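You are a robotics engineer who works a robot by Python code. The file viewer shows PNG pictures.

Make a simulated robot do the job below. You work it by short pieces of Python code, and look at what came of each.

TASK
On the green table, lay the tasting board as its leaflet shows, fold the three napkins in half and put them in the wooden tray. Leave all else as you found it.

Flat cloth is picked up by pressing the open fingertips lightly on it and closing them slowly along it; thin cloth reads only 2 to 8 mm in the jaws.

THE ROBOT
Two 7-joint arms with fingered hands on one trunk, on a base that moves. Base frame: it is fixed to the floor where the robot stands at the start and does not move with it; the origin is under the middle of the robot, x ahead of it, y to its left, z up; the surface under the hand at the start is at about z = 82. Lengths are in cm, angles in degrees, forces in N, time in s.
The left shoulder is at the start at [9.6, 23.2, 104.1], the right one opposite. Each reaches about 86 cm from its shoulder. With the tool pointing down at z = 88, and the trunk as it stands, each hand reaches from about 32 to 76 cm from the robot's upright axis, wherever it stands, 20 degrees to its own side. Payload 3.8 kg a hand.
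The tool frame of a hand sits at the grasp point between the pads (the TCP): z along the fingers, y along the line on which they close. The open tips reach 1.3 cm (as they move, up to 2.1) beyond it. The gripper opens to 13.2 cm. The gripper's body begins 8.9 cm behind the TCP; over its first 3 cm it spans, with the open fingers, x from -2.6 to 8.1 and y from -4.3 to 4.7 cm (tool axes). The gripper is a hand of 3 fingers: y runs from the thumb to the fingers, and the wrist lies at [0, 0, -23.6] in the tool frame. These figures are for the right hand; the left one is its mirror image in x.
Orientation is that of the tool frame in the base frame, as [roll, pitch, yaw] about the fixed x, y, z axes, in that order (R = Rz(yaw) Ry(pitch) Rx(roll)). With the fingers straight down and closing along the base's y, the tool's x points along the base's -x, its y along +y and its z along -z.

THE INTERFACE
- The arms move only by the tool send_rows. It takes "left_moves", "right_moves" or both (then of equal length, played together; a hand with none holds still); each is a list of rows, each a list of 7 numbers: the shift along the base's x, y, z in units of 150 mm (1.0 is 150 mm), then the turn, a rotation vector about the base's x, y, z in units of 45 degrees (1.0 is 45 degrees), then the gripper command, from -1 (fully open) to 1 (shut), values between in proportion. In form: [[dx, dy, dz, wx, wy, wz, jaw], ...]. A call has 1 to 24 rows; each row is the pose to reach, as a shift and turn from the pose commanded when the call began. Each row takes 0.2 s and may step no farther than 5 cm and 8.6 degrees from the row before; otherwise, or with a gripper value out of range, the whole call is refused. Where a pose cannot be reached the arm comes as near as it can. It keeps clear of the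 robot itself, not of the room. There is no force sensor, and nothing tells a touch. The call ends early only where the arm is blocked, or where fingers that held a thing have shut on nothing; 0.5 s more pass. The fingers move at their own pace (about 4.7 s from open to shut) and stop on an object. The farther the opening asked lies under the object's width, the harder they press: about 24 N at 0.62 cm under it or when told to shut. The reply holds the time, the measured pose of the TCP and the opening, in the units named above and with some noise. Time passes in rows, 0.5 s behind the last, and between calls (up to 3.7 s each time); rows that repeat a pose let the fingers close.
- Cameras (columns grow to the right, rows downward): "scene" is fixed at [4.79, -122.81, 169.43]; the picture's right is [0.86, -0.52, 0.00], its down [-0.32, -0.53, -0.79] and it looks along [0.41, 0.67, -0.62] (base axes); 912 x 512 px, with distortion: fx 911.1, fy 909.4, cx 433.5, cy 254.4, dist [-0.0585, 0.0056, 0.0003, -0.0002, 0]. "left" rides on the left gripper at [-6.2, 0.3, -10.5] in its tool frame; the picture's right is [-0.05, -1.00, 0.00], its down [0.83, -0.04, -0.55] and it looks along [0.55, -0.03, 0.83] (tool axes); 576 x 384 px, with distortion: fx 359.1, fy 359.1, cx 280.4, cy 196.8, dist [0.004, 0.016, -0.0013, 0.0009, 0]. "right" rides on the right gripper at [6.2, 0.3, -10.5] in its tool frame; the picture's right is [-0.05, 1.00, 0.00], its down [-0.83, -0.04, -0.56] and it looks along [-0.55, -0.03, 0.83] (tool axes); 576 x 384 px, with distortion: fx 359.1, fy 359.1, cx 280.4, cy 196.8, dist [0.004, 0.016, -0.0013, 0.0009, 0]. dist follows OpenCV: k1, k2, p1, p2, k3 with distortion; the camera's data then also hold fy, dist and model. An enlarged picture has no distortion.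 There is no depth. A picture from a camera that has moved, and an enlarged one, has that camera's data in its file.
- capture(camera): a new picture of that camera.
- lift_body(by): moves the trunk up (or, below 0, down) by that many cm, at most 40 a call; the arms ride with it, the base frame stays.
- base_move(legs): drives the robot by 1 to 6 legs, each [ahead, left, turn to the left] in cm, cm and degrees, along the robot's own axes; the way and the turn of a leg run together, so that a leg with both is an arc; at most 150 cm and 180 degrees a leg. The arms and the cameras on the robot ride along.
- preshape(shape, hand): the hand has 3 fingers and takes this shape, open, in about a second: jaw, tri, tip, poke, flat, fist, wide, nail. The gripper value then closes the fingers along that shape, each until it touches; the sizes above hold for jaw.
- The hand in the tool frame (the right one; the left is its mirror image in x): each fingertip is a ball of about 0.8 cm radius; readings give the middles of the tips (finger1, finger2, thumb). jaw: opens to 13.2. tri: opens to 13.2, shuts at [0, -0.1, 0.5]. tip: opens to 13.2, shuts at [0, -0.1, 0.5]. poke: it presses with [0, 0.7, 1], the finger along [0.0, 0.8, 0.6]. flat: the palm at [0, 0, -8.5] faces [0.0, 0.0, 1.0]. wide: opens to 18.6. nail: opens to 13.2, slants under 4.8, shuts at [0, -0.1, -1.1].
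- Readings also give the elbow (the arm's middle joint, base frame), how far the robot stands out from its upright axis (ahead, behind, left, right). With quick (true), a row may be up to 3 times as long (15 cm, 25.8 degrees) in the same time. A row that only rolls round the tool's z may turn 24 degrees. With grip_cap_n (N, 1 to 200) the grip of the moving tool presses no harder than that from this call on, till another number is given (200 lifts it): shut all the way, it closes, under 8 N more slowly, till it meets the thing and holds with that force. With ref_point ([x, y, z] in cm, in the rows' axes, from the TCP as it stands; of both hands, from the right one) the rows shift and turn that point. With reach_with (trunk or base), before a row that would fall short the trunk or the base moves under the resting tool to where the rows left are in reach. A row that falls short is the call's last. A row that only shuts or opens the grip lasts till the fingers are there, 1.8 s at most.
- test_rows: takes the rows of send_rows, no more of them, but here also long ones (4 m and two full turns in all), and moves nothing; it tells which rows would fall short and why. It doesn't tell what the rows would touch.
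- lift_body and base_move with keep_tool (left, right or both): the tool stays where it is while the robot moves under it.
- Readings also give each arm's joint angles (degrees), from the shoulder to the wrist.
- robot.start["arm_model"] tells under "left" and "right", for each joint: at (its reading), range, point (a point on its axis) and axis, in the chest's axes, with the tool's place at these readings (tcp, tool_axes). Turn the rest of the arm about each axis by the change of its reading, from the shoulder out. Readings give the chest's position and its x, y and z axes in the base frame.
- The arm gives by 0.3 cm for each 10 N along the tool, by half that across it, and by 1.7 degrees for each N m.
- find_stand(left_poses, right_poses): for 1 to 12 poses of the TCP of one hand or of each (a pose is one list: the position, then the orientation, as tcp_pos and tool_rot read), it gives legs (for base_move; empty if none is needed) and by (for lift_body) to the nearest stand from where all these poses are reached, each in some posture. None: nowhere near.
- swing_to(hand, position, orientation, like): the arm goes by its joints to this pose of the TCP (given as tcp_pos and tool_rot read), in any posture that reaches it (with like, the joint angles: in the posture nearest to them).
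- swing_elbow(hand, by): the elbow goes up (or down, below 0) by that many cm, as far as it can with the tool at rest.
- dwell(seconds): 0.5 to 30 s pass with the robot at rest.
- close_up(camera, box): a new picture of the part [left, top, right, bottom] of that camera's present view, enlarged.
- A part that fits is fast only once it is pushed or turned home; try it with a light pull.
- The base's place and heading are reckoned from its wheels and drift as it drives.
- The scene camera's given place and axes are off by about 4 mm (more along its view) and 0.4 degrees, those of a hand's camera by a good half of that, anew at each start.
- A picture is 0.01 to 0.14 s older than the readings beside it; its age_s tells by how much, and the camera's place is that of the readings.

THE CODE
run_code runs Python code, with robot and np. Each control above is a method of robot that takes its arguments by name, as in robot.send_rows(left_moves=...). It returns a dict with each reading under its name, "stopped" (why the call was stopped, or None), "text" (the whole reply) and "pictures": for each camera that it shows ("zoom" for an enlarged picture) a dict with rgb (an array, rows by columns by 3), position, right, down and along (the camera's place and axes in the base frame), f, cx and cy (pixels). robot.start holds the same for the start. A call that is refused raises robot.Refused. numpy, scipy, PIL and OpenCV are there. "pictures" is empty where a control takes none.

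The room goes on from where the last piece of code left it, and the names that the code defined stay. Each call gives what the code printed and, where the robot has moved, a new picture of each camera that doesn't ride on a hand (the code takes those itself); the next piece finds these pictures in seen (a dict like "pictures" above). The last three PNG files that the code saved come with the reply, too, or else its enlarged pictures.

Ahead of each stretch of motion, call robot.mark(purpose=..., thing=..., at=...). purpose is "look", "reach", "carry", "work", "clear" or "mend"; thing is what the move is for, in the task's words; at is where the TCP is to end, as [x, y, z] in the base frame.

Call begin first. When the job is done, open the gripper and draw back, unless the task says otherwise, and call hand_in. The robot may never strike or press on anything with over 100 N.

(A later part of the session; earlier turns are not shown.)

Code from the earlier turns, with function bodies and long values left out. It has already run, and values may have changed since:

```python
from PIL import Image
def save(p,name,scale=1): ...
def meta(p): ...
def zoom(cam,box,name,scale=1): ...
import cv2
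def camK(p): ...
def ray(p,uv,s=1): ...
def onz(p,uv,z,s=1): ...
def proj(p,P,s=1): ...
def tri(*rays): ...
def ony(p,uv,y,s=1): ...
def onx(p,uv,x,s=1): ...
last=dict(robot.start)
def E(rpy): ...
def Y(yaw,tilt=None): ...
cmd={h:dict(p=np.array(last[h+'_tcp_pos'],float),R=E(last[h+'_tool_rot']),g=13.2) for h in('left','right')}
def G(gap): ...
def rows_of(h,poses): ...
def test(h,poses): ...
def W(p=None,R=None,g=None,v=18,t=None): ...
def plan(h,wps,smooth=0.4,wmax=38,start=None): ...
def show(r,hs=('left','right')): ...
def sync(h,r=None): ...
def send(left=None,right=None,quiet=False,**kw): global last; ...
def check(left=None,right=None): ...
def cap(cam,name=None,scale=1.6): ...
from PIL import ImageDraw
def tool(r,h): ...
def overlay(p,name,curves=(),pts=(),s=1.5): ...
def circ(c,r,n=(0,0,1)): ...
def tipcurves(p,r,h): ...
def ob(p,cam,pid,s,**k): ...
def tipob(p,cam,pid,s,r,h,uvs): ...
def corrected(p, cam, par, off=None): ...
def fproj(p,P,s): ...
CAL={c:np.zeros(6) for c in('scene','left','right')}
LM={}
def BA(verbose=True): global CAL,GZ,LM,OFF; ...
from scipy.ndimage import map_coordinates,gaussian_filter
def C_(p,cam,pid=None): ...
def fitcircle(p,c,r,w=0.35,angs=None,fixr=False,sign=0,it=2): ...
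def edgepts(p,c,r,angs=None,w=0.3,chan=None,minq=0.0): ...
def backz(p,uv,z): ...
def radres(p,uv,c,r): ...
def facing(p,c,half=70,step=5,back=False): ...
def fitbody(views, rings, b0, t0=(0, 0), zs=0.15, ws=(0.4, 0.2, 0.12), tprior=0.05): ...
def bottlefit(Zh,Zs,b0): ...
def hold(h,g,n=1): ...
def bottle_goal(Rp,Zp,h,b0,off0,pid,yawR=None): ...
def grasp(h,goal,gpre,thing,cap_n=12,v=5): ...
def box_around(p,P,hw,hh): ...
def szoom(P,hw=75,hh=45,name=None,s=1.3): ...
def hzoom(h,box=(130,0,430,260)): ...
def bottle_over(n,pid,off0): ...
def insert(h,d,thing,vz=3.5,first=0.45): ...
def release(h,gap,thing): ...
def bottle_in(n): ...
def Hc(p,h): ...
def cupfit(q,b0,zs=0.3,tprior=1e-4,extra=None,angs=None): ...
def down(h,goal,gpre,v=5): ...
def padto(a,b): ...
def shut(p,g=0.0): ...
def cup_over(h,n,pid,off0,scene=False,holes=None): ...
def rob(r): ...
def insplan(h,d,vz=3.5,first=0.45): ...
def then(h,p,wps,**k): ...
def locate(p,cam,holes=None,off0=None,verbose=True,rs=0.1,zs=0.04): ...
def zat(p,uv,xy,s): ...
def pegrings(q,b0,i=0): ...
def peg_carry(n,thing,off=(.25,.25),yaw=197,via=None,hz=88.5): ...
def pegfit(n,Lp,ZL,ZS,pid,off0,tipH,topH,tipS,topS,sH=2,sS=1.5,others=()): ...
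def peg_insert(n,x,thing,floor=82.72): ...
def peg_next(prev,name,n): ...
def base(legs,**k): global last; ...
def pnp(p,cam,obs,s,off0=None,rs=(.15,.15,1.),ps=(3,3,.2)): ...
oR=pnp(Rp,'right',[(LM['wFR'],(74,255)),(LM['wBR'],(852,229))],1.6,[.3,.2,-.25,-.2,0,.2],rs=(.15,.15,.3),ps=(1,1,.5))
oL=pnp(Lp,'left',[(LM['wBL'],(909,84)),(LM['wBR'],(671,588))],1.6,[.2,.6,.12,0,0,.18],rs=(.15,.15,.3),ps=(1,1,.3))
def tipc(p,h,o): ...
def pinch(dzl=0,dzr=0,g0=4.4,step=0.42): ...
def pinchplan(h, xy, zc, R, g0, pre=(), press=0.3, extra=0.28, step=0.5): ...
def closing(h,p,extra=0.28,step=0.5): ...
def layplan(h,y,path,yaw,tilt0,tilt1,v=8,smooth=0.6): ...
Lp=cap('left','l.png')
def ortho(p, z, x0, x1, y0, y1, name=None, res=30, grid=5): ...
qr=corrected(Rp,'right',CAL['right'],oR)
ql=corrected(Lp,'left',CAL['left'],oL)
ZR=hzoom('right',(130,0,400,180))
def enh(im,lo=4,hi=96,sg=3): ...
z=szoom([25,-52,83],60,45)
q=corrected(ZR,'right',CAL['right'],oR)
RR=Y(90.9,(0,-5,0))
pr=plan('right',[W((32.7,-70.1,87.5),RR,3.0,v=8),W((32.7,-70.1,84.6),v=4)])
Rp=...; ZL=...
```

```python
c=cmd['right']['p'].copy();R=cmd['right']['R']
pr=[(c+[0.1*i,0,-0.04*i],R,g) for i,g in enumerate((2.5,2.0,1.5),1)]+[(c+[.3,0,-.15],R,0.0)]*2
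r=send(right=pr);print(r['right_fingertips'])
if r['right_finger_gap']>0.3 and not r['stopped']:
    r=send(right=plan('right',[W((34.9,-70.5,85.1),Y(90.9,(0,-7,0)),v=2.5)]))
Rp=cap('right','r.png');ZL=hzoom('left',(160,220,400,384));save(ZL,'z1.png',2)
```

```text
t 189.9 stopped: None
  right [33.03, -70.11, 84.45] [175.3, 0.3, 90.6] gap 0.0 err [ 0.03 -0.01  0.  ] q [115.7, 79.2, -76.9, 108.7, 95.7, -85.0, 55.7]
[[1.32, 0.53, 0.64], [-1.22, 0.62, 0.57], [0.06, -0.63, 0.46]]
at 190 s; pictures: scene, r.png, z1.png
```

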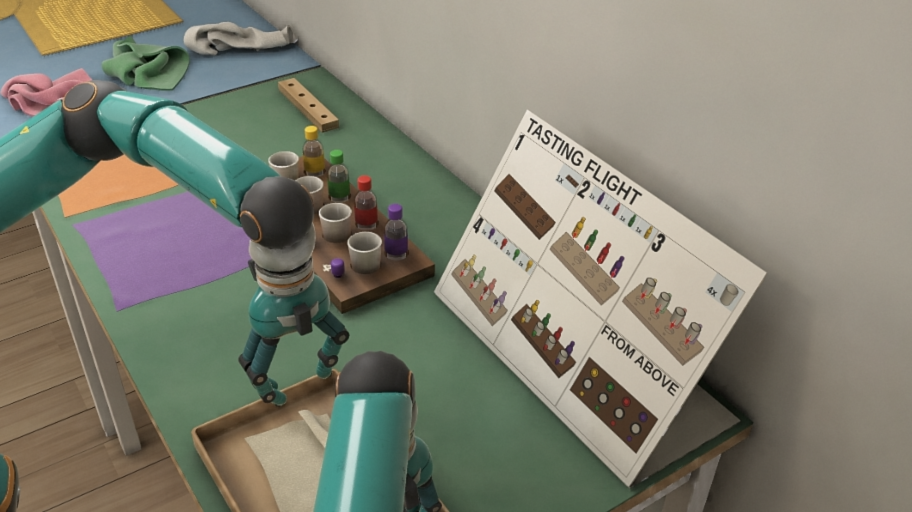

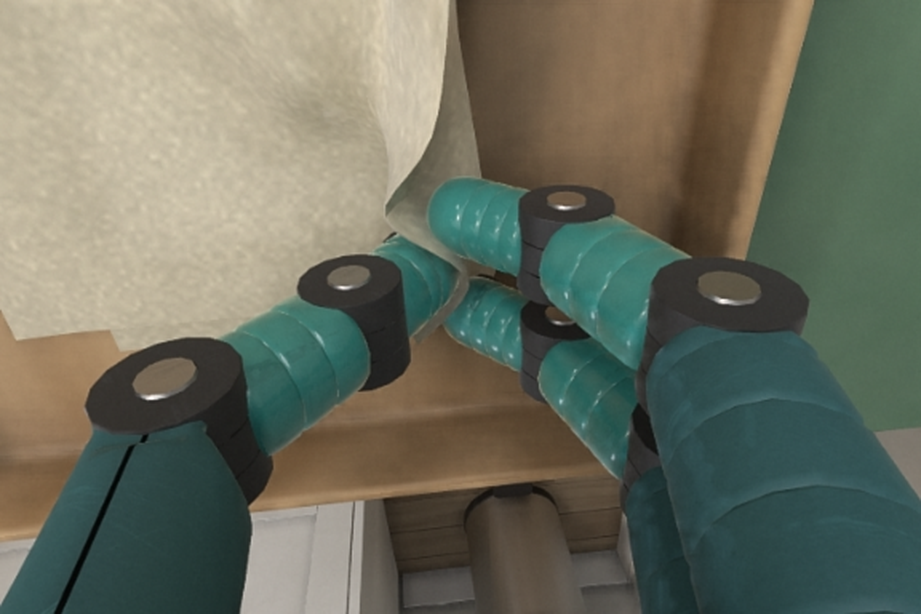

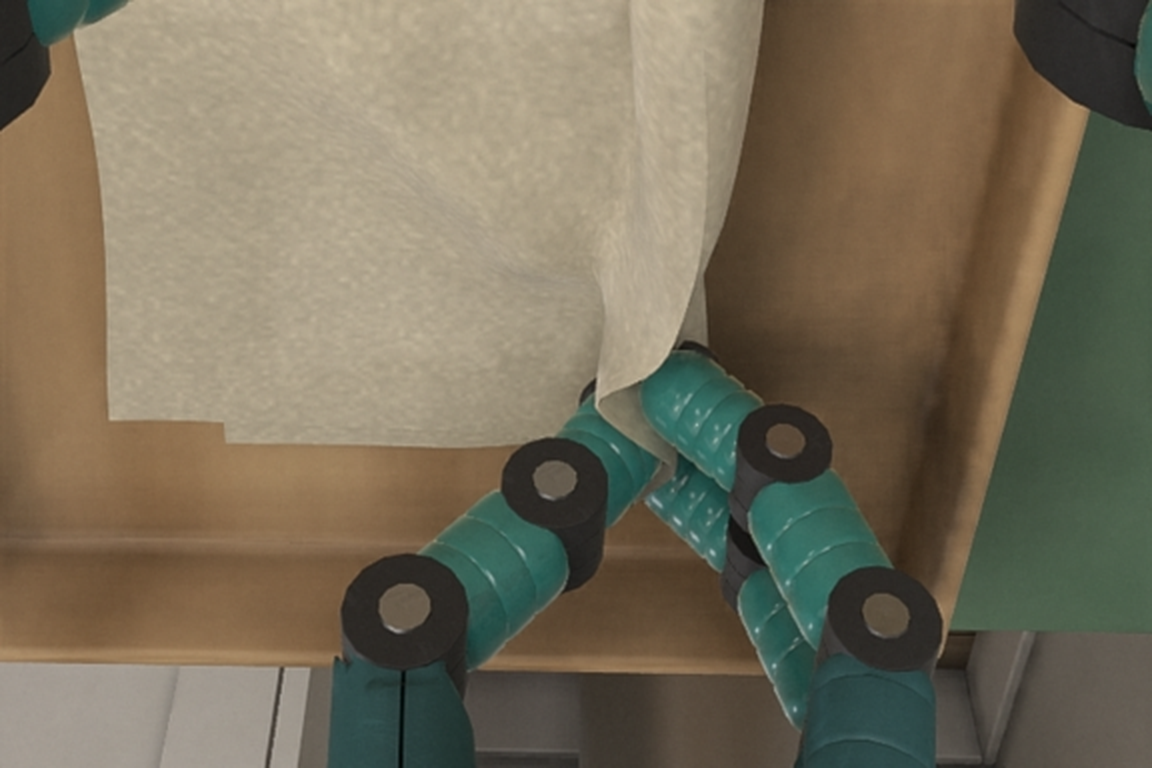

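```python
r=send(right=plan('right',[W((35.0,-70.4,85.25),Y(90.9,(0,8,0)),v=2.5)]));print(r['right_fingertips'])
Rp=cap('right','r.png');Lp=cap('left','l.png');ZL=hzoom('left',(160,220,400,384));save(ZL,'z1.png',2)
qr=corrected(Rp,'right',CAL['right'],oR)
```

```text
t 191.9 stopped: None
  right [35.0, -70.38, 85.28] [-172.0, 0.0, 91.0] gap 0.0 err [0.   0.02 0.03] q [118.9, 70.9, -79.8, 89.5, 105.6, -94.7, 44.6]
[[1.32, 0.53, 0.64], [-1.22, 0.62, 0.57], [0.06, -0.63, 0.46]]
at 192 s; pictures: scene, r.png, l.png, z1.png
```

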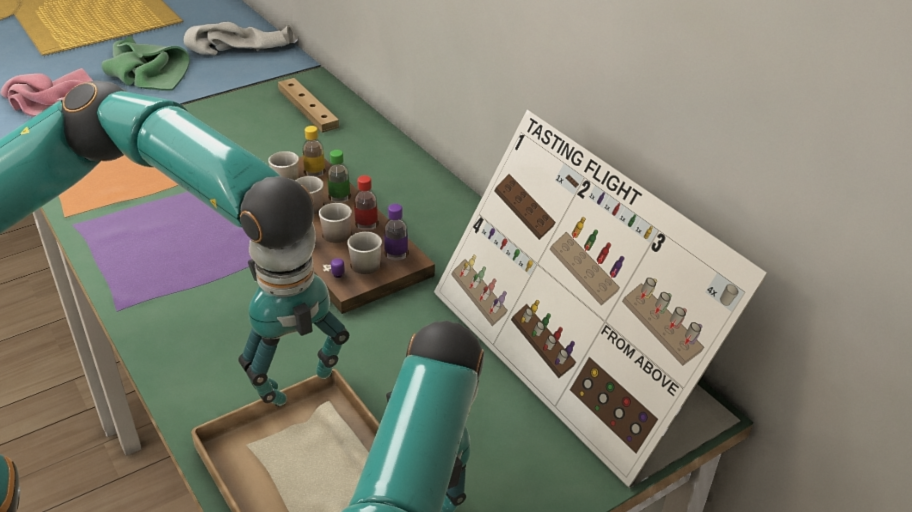

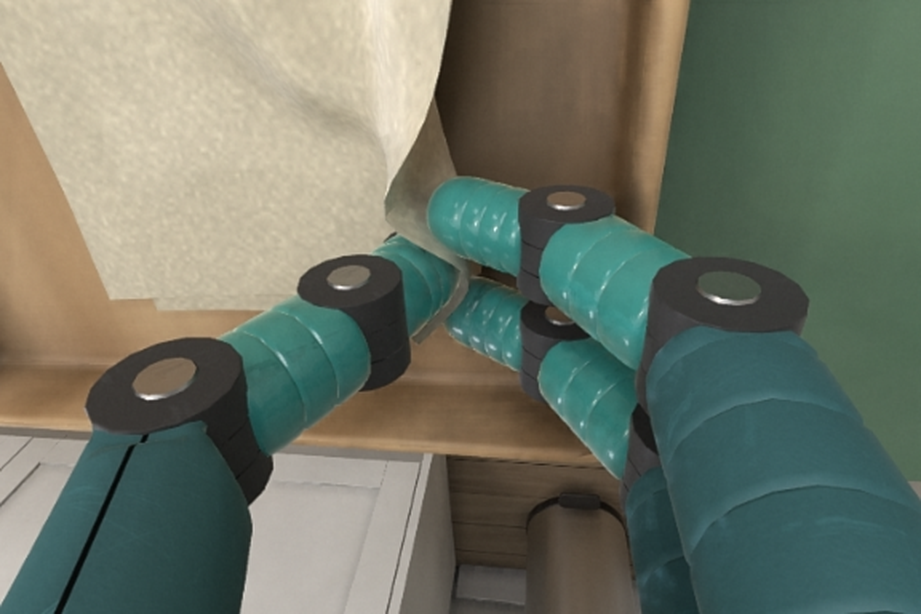

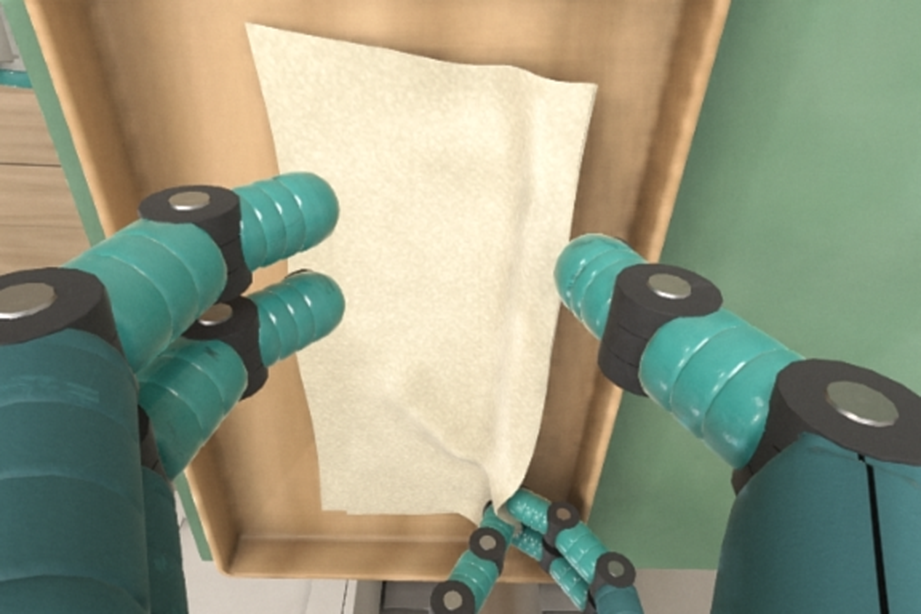

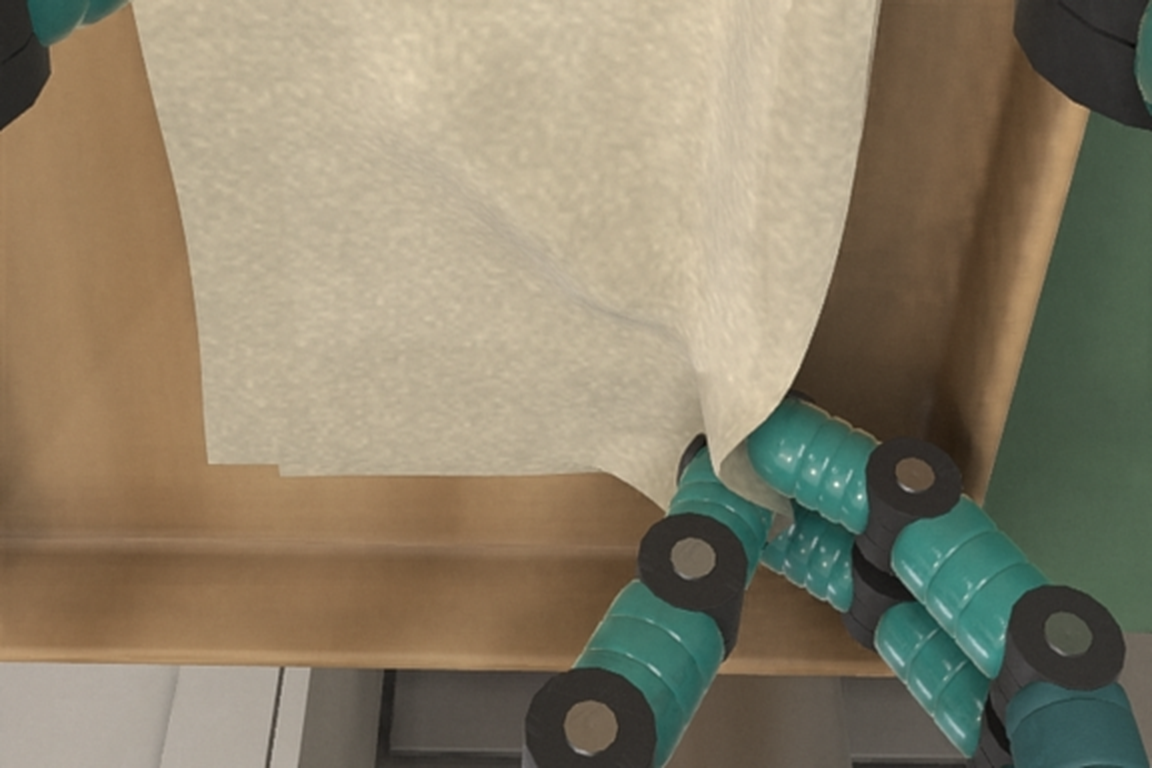

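```python
c=cmd['right']['p'].copy();R=cmd['right']['R']
robot.mark(purpose='clear',thing='white napkin',at=[31,-68.95,93])
pr=plan('right',[W(c+[0,0,.35],None,2.2),W(c+[1.6,0,2.4],v=5),W((31,-68.95,93),90.9,5.0,v=11)])
r=send(right=pr)
Rp=cap('right','r.png');Lp=cap('left','l.png')
ql=corrected(Lp,'left',CAL['left'],oL);ortho(ql,83.0,15,42,-79,-42,'z1.png')
```

```text
t 196.1 stopped: None
  right [30.96, -68.94, 92.98] [-179.9, 0.1, 91.0] gap 4.98 err [-0.04  0.01 -0.02] q [125.4, 78.1, -73.9, 104.3, 107.1, -97.5, 55.3]
at 196 s; pictures: scene, r.png, l.png, z1.png
```

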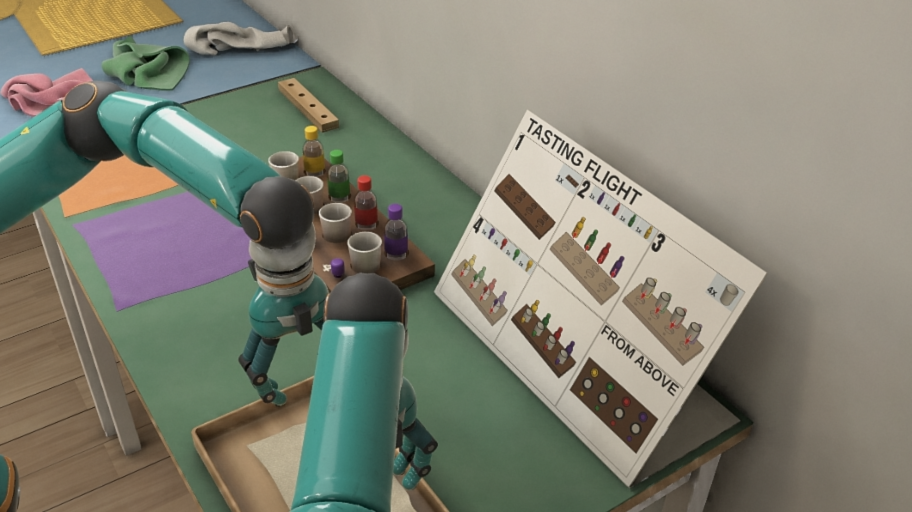

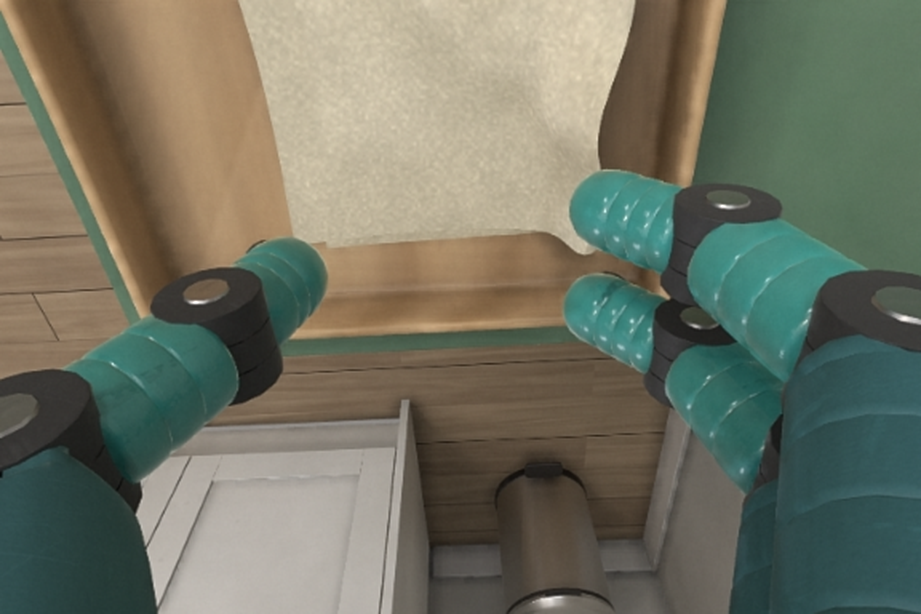

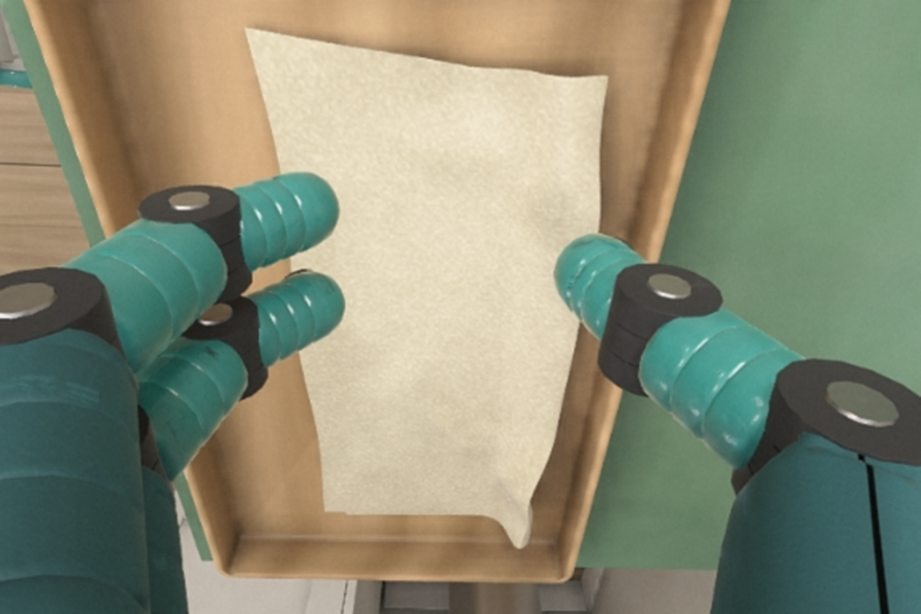

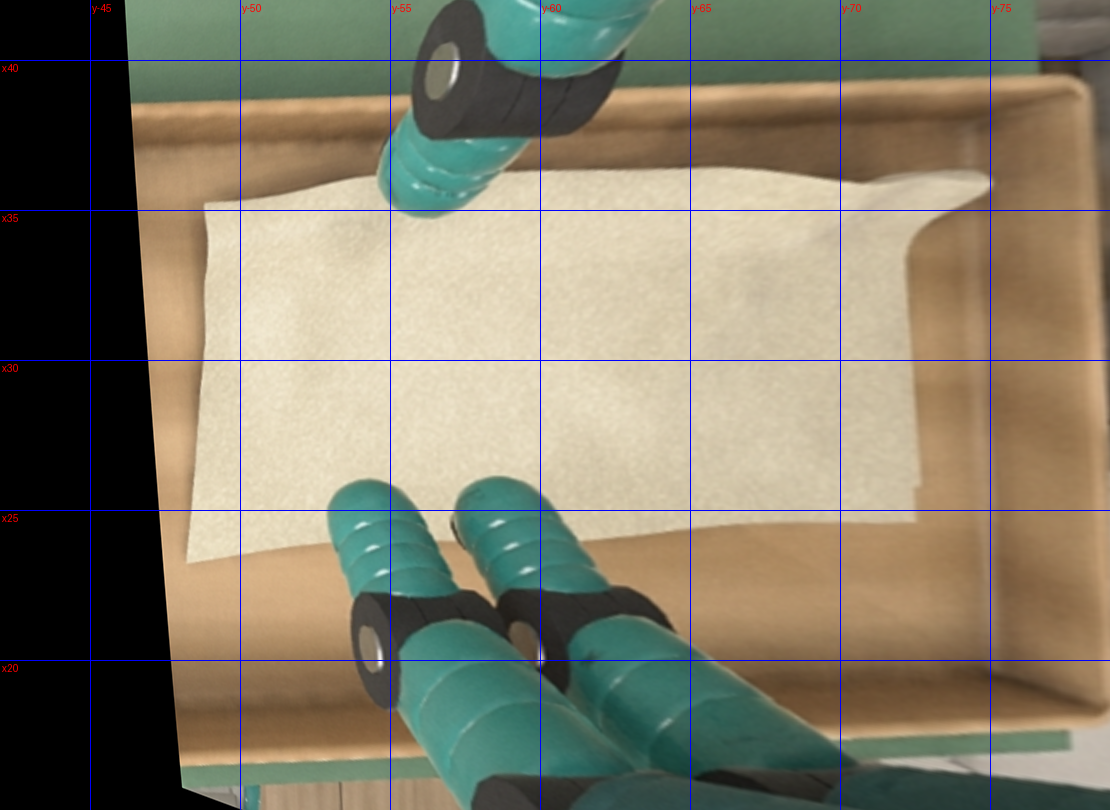

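```python
robot.mark(purpose='reach',thing='purple napkin',at=[28.4,6.5,83.0])
r=base([[0,28,0]])
RLp=Y(271.1,(0,1.7,0));RRp=Y(91.1,(0,-1.2,0))
pl=plan('left',[W((28.9,0,92),RLp,5.6,v=18),W((28.4,6.4,88.5),v=12)]);pr=plan('right',[W((29.3,-18,92),RRp,5.6,v=18),W((28.65,-11.6,88.7),v=12)])
if not r['stopped'] and check(pl,pr):
    r=send(pl,pr)
    Rp=cap('right','r.png');Lp=cap('left','l.png')
```

```text
time: 199.3
left_tcp_pos: [29.83, -23.82, 92.98]
left_tool_rot: [179.7, -0.1, -89.4]
left_finger_gap: 4.42
left_shape: jaw
left_fingertips: [[-1.24, 3.03, 0.61], [1.12, 3.07, 0.54], [-0.01, -3.2, 0.41]]
left_joint angles: [142.1, 35.2, -86.9, 81.5, -65.9, 88.2, 76.0]
left_elbow: [19.79, 4.41, 116.4]
right_tcp_pos: [30.76, -41.16, 93.01]
right_tool_rot: [-179.8, 0.1, 90.7]
right_finger_gap: 4.98
right_shape: jaw
right_fingertips: [[1.21, 3.25, 0.45], [-1.15, 3.36, 0.52], [0.03, -3.44, 0.41]]
right_joint angles: [125.4, 78.0, -73.9, 104.1, 107.1, -97.6, 55.2]
right_elbow: [12.01, -63.9, 111.9]
trunk travel left (down, up): [-32.6, 15.6]
robot x, y, heading: [-19.37, -18.29, 0.3]
stands out: [57.0, 28.0, 30.0, 53.0]
chest position: [-14.61, -18.3, 102.59]
chest axes: [[0.8583, 0.0004, -0.5132], [-0.0003, 1.0, 0.0003], [0.5132, -0.0001, 0.8583]]
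t 202.2 stopped: None
  left [28.39, 6.51, 88.5] [178.5, 0.0, -89.0] gap 5.48 err [-0.01  0.11  0.  ] q [131.1, 83.6, -89.6, 111.3, -71.8, 87.2, 55.5]
  right [28.63, -11.57, 88.76] [178.9, 0.1, 91.0] gap 5.58 err [-0.02  0.03  0.06] q [132.2, 32.8, -78.0, 86.4, 102.4, -91.0, 81.7]
at 202 s; pictures: scene, r.png, l.png
```

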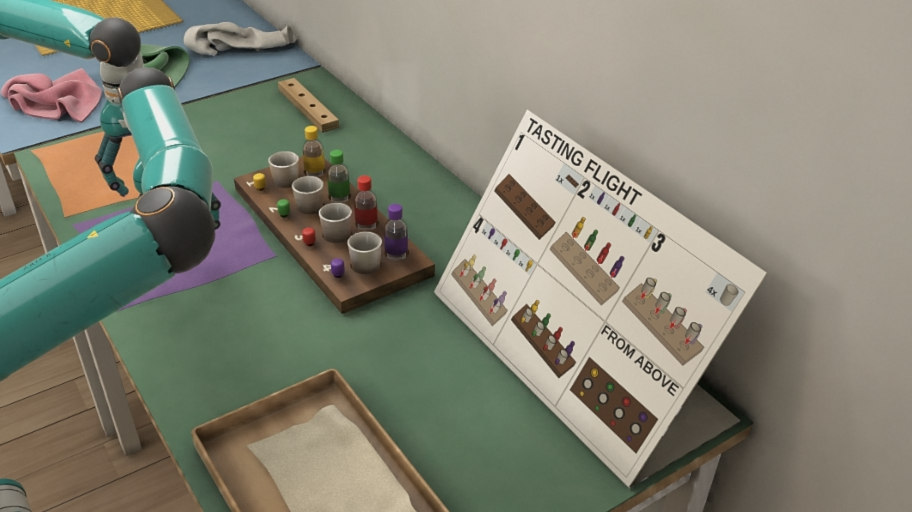

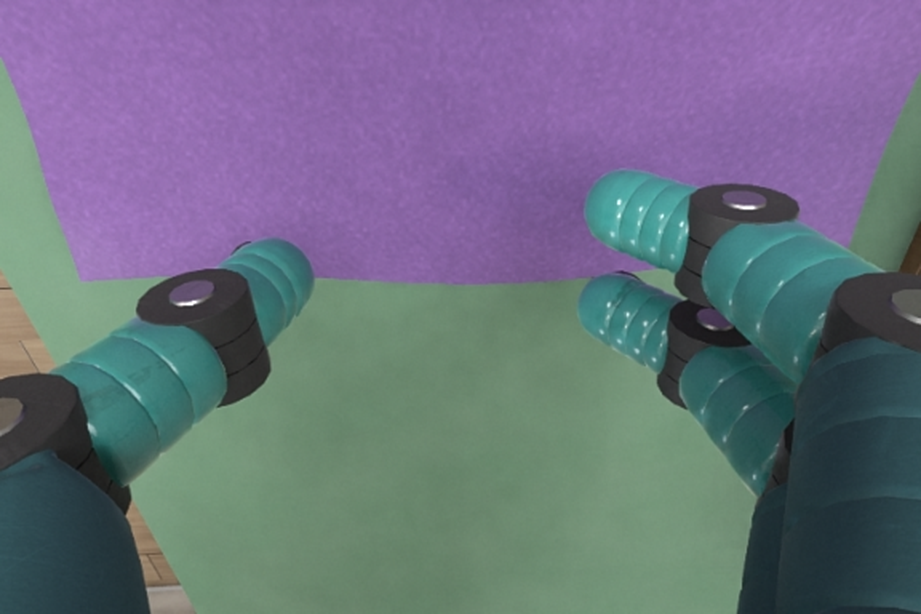

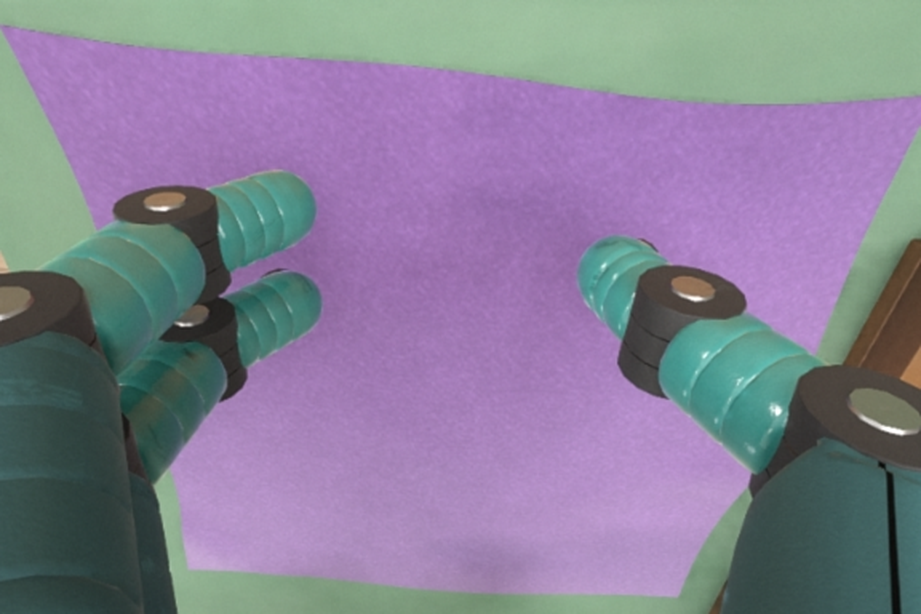

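```python
oL=pnp(Lp,'left',[(LM['pFL'],(2,25)),(LM['pFR'],(187,569)),(LM['pBR'],(679,596))],1.6,[.05,.43,.2,0,0,.2],rs=(.15,.15,.4),ps=(1,1,.1))
oR=pnp(Rp,'right',[(LM['pFR'],(80,281))],1.6,[.22,-.25,-.25,-.2,0,oL[5]],rs=(.05,.05,.05),ps=(1,1,.02))
qr=corrected(Rp,'right',CAL['right'],oR);ql=corrected(Lp,'left',CAL['left'],oL)
print([onz(qr,uv,82.1,1.6) for uv in[(40,165),(852,247),(868,190),(915,80),(5,70)]])
print([onz(ql,uv,82.1,1.6) for uv in[(96,225),(60,140),(860,250),(900,160),(820,345),(460,72)]])
```

```text
off [ 0.13  0.39  0.19  0.04 -0.07  0.17] res [-0.33 -0.14  2.83 -0.78 -0.78  1.22]
off [ 0.34 -0.18 -0.25 -0.2  -0.    0.17] res [ 0.01 -0.01]
[array([ 17.18, -11.15,  82.1 ]), array([ 42.03, -14.75,  82.1 ]), array([ 41.79, -12.8 ,  82.1 ]), array([41.81, -9.67, 82.1 ]), array([17.39, -8.6 , 82.1 ])]
[array([17.1 ,  4.13, 82.1 ]), array([16.78,  6.86, 82.1 ]), array([41.79,  5.33, 82.1 ]), array([41.55,  8.24, 82.1 ]), array([42.16,  1.55, 82.1 ]), array([28.53,  9.72, 82.1 ])]
at 202 s; pictures: none, as the robot has not moved
```

```python
robot.mark(purpose='reach',thing='purple napkin',at=[28.62,6.5,83.0])
pl,pr=padto(pinchplan('left',(28.62,6.5),83.3,RLp,5.6),pinchplan('right',(28.71,-11.8),83.45,RRp,5.6))
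pl=closing('left',pl);pr=closing('right',pr);print(len(pl),len(pr))
r=send(pl,pr);print(r['left_fingertips'],r['right_fingertips'])
Rp=cap('right','r.png');Lp=cap('left','l.png')
```

```text
18 18
STOPPED time: 208.5
left_tcp_pos: [28.82, 6.53, 83.41]
left_tool_rot: [178.5, 0.0, -88.9]
left_finger_gap: 2.57
left_shape: jaw
left_fingertips: [[-1.23, 2.14, 0.64], [1.1, 2.35, 0.61], [-0.03, -2.26, 0.37]]
left_joint angles: [125.2, 82.3, -90.9, 112.2, -76.7, 81.5, 56.2]
left_elbow: [10.3, 29.11, 111.29]
right_tcp_pos: [28.91, -11.76, 83.56]
right_tool_rot: [178.8, 0.0, 90.9]
right_finger_gap: 2.74
right_shape: jaw
right_fingertips: [[1.27, 2.22, 0.6], [-1.23, 2.17, 0.58], [0.0, -2.5, 0.41]]
right_joint angles: [127.3, 32.2, -80.1, 88.1, 97.7, -87.1, 82.6]
right_elbow: [22.1, -40.99, 108.21]
left joints allow a turn about the tool's z of: [230.0, -110.0]
right joints allow a turn about the tool's z of: [90.0, -250.0]
trunk travel left (down, up): [-32.6, 15.5]
robot x, y, heading: [-19.36, -18.26, 0.3]
stands out: [55.0, 28.0, 55.0, 31.0]
chest position: [-14.62, -18.24, 102.59]
chest axes: [[0.8585, 0.0004, -0.5129], [-0.0003, 1.0, 0.0001], [0.5129, 0.0001, 0.8585]]
stopped in row 14 (left hand): the held thing left the tool; the commanded pose is now the measured one
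t 208.5 stopped: stopped in row 14 (left hand): the held thing left the tool; the commanded pose is now the measured one
  left [28.82, 6.53, 83.41] [178.5, 0.0, -88.9] gap 2.57 err [0. 0. 0.] q [125.2, 82.3, -90.9, 112.2, -76.7, 81.5, 56.2]
  right [28.91, -11.76, 83.56] [178.8, 0.0, 90.9] gap 2.74 err [0. 0. 0.] q [127.3, 32.2, -80.1, 88.1, 97.7, -87.1, 82.6]
[[-1.23, 2.14, 0.64], [1.1, 2.35, 0.61], [-0.03, -2.26, 0.37]] [[1.27, 2.22, 0.6], [-1.23, 2.17, 0.58], [0.0, -2.5, 0.41]]
at 209 s; pictures: scene, r.png, l.png
```

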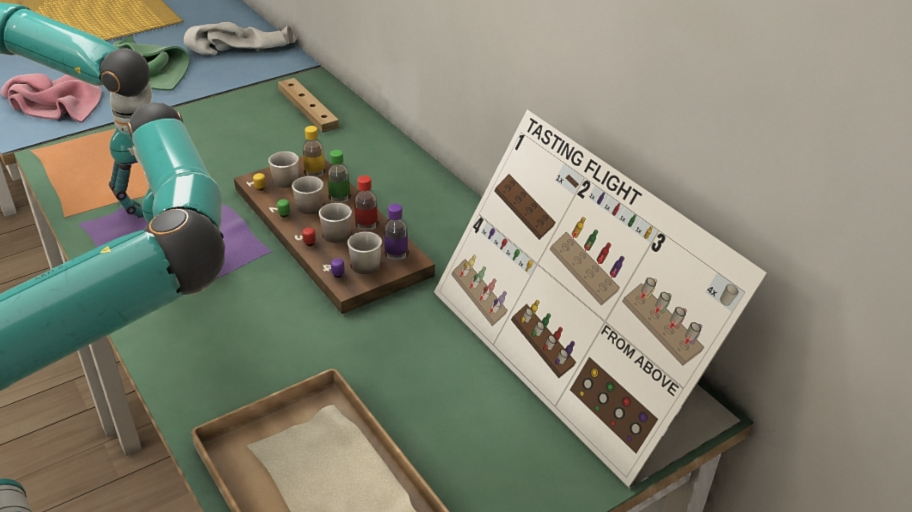

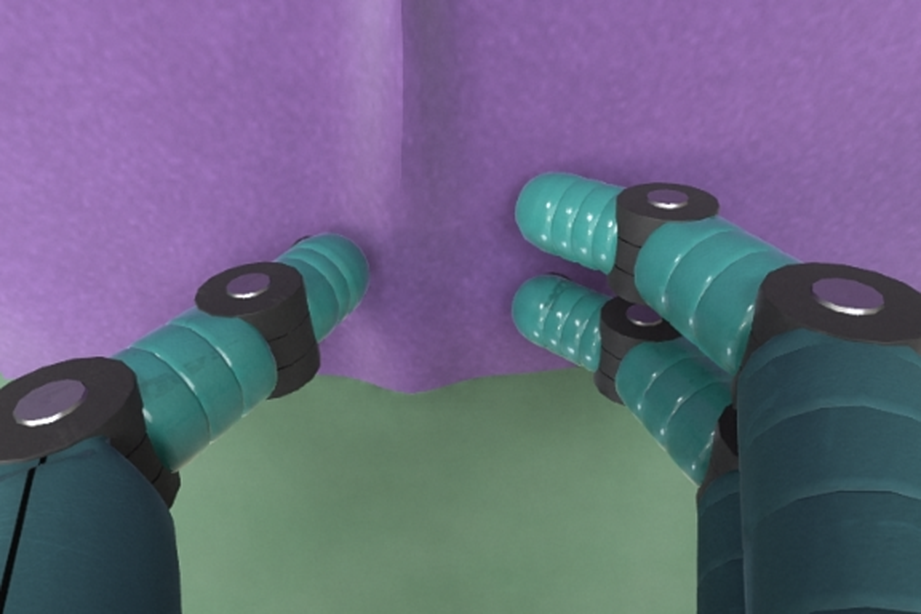

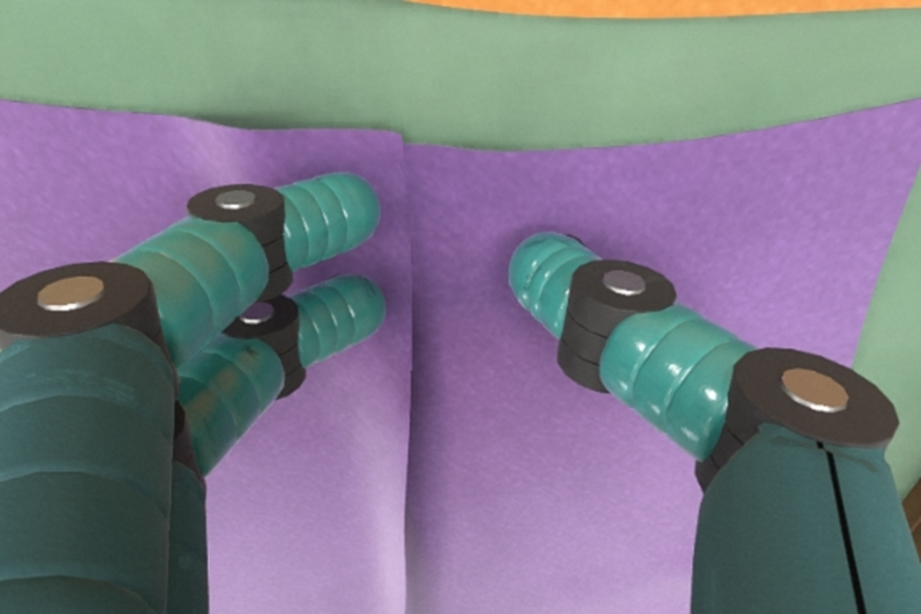

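```python
def finish_pinch(press=0.3,extra=0.28):
    P={}
    g0=max(last['left_finger_gap'],last['right_finger_gap'])
    for h in('left','right'):
        c=cmd[h];cmd[h]['g']=last[h+'_finger_gap'];p0=c['p']-[0,0,press]
        gs=[last[h+'_finger_gap']]+list(np.arange(g0-.5,1.35,-.5))
        P[h]=[(p0-[0,0,extra*float(np.clip((3.0-g)/2.2,0,1))*(i>0)],c['R'],g) for i,g in enumerate(gs)]+[(p0-[0,0,extra],c['R'],0.0)]*2
    r=send(P['left'],P['right']);print(r['left_fingertips'],r['right_fingertips']);return r
robot.mark(purpose='work',thing='purple napkin',at=cmd['left']['p'].round(2).tolist())
r=finish_pinch()
Rp=cap('right','r.png');Lp=cap('left','l.png')
```

```text
t 210.5 stopped: None
  left [28.7, 6.44, 82.84] [178.5, 0.0, -88.9] gap 0.49 err [-0.12 -0.09  0.01] q [124.5, 82.1, -91.1, 112.4, -77.2, 80.8, 56.5]
  right [28.84, -11.77, 83.1] [178.6, 0.1, 91.0] gap 1.16 err [-0.07 -0.01  0.12] q [126.9, 32.0, -80.3, 88.5, 97.1, -86.8, 82.9]
[[-1.21, 0.13, 0.15], [1.25, 0.22, 0.01], [0.05, 0.0, -0.2]] [[1.18, 0.64, 0.2], [-1.18, 0.8, 0.18], [-0.01, -0.57, 0.0]]
at 210 s; pictures: scene, r.png, l.png
```

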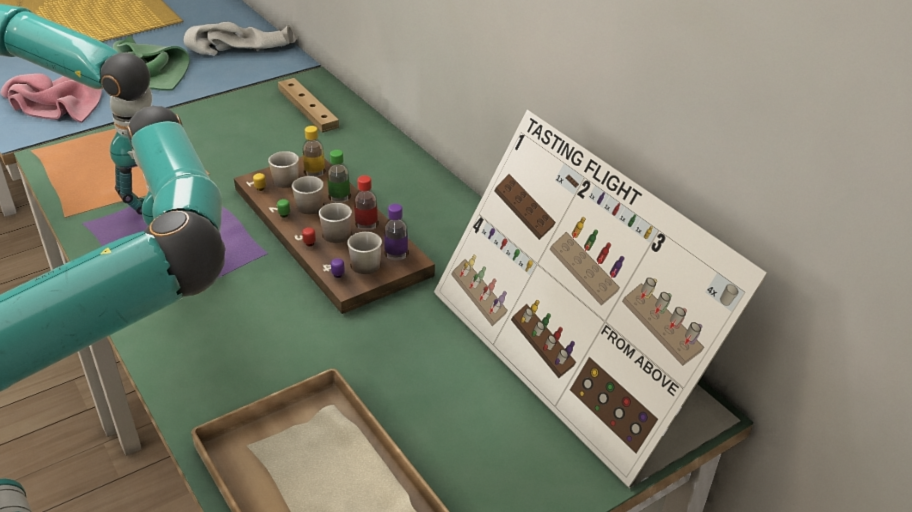

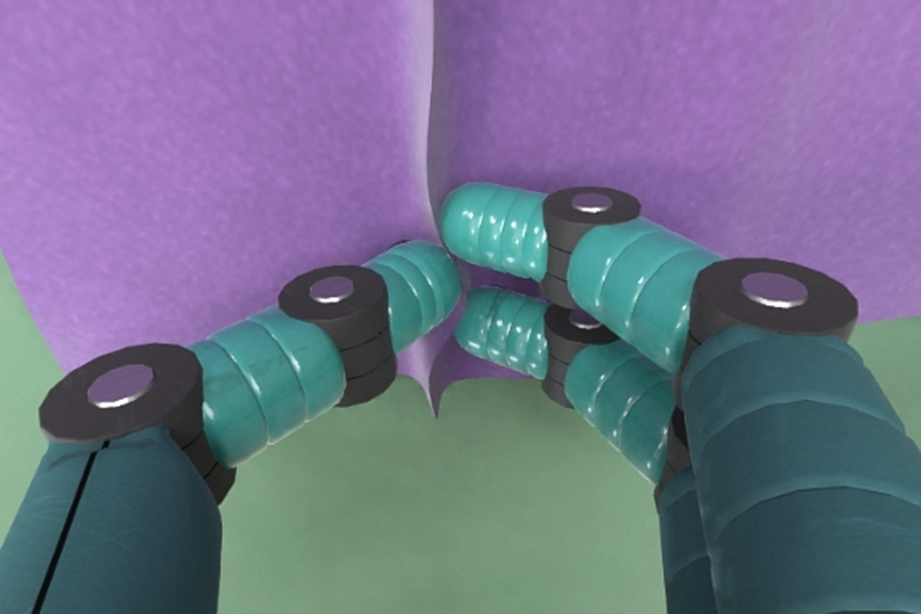

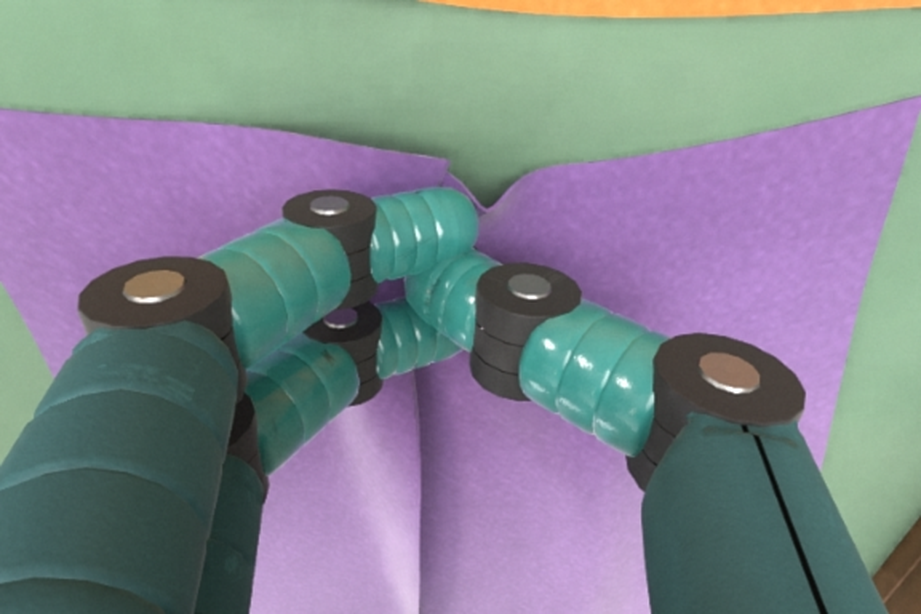

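```python
cl=cmd['left']['p'].copy();cr=cmd['right']['p'].copy()
r=send(plan('left',[W(cl+[0,0,3.2],v=5)]),plan('right',[W(cr+[0,0,3.2],v=5)]));print(r['left_fingertips'],r['right_fingertips'])
cmd['left']['g']=cmd['right']['g']=0.0
Lp=cap('left','l.png');Rp=cap('right','r.png')
z=szoom([29,5,84],60,45,name='z2.png')
```

```text
STOPPED time: 211.6
left_tcp_pos: [28.72, 6.57, 84.88]
left_tool_rot: [178.5, 0.0, -88.9]
left_finger_gap: 0.0
left_shape: jaw
left_fingertips: [[-1.16, 0.05, 0.44], [1.1, 0.04, 0.39], [0.07, 0.07, 0.19]]
left_joint angles: [126.2, 82.8, -89.6, 112.0, -75.4, 83.4, 56.1]
left_elbow: [10.11, 29.2, 111.69]
right_tcp_pos: [28.79, -11.71, 85.01]
right_tool_rot: [178.9, 0.1, 91.0]
right_finger_gap: 0.63
right_shape: jaw
right_fingertips: [[1.25, 0.63, 0.27], [-1.22, 0.63, 0.35], [0.05, -0.57, -0.02]]
right_joint angles: [128.3, 32.3, -79.0, 87.9, 98.6, -88.6, 82.5]
right_elbow: [21.98, -40.9, 108.79]
left joints allow a turn about the tool's z of: [230.0, -120.0]
right joints allow a turn about the tool's z of: [90.0, -250.0]
trunk travel left (down, up): [-32.6, 15.5]
robot x, y, heading: [-19.37, -18.26, 0.3]
stands out: [54.0, 28.0, 55.0, 31.0]
chest position: [-14.64, -18.22, 102.61]
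chest axes: [[0.8585, 0.0003, -0.5128], [-0.0004, 1.0, 0.0], [0.5128, 0.0002, 0.8585]]
stopped in row 4 (left hand): the held thing left the tool; the commanded pose is now the measured one
t 211.6 stopped: stopped in row 4 (left hand): the held thing left the tool; the commanded pose is now the measured one
  left [28.72, 6.57, 84.88] [178.5, 0.0, -88.9] gap 0.0 err [0. 0. 0.] q [126.2, 82.8, -89.6, 112.0, -75.4, 83.4, 56.1]
  right [28.79, -11.71, 85.01] [178.9, 0.1, 91.0] gap 0.63 err [0. 0. 0.] q [128.3, 32.3, -79.0, 87.9, 98.6, -88.6, 82.5]
[[-1.16, 0.05, 0.44], [1.1, 0.04, 0.39], [0.07, 0.07, 0.19]] [[1.25, 0.63, 0.27], [-1.22, 0.63, 0.35], [0.05, -0.57, -0.02]]
at 212 s; pictures: scene, l.png, r.png, z2.png
```

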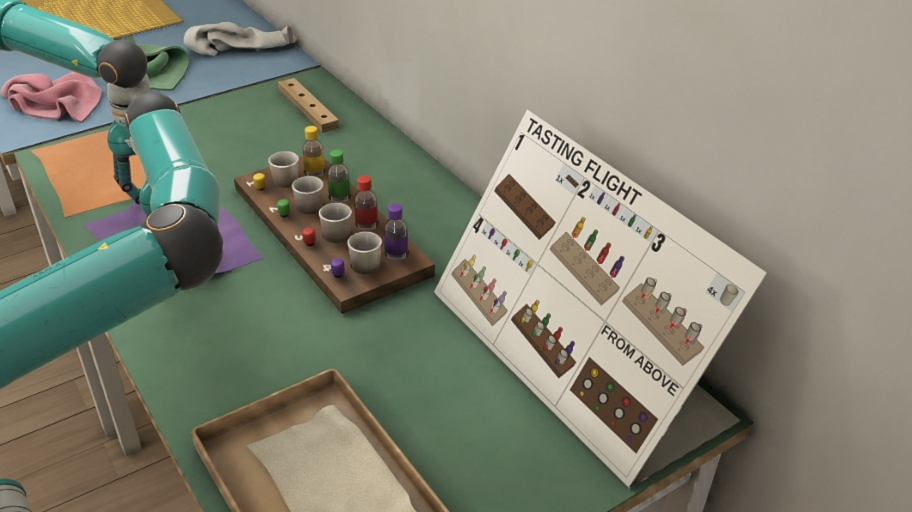

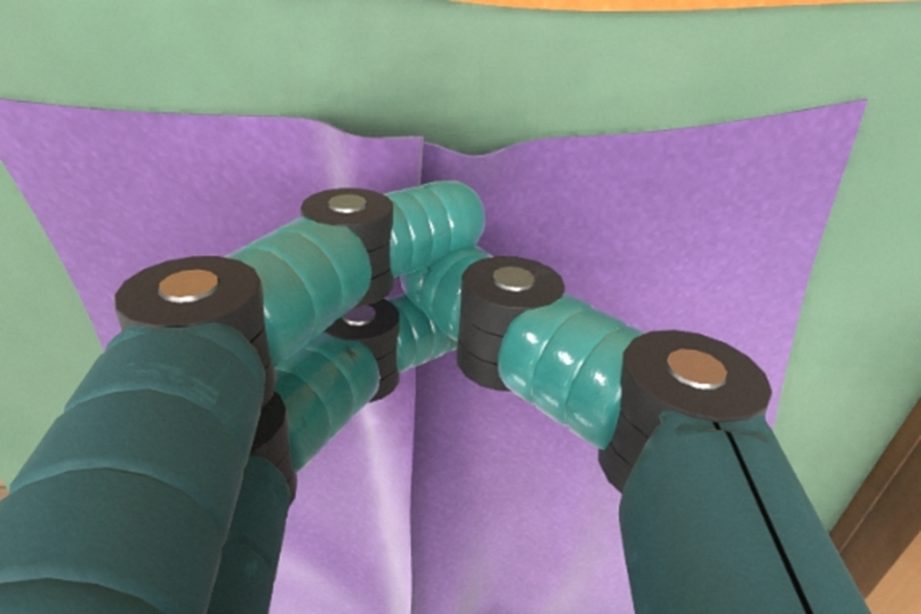

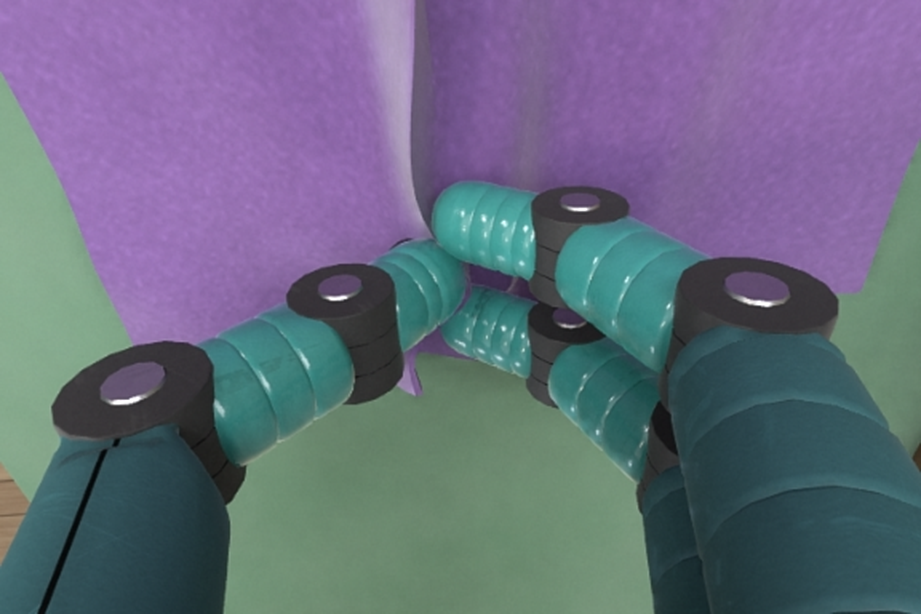

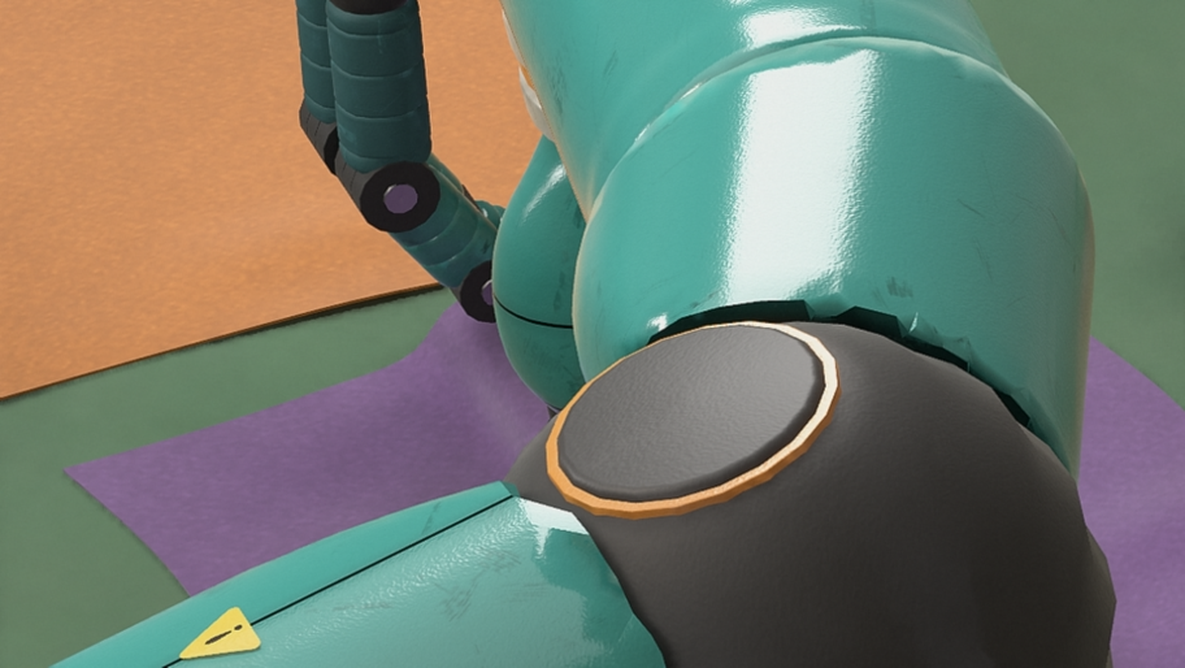

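```python
qr=corrected(Rp,'right',CAL['right'],oR);ql=corrected(Lp,'left',CAL['left'],oL)
print('near corner',onz(z,(65,468),82.1,1.3),'far',onz(ql,(867,99),82.1,1.6))
print('crest',onz(ql,(423,137),83.0,1.6),onz(ql,(413,480),83.2,1.6),'bump start',onz(ql,(305,120),82.2,1.6),onz(ql,(345,133),82.8,1.6),'dip',onz(ql,(480,156),82.6,1.6))
print('far edge',onz(ql,(810,270),82.1,1.6),'near edge',onz(ql,(60,240),82.1,1.6))
print('right end far corner',onz(qr,(862,293),82.1,1.6),'near',onz(qr,(135,345),82.1,1.6))
ZL=hzoom('left',(130,30,430,230));save(ZL,'z1.png',2)
```

```text
near corner [17.88  9.13 82.1 ] far [37.76 10.57 82.1 ]
crest [28.17  9.27 83.  ] [28.4  -1.52 83.2 ] bump start [25.43  9.2  82.2 ] [26.45  9.16 82.8 ] dip [29.46  8.83 82.6 ]
far edge [38.34  6.36 82.1 ] near edge [18.8   5.53 82.1 ]
right end far corner [ 40.04 -14.27  82.1 ] near [ 20.37 -15.18  82.1 ]
at 212 s; pictures: z1.png
```

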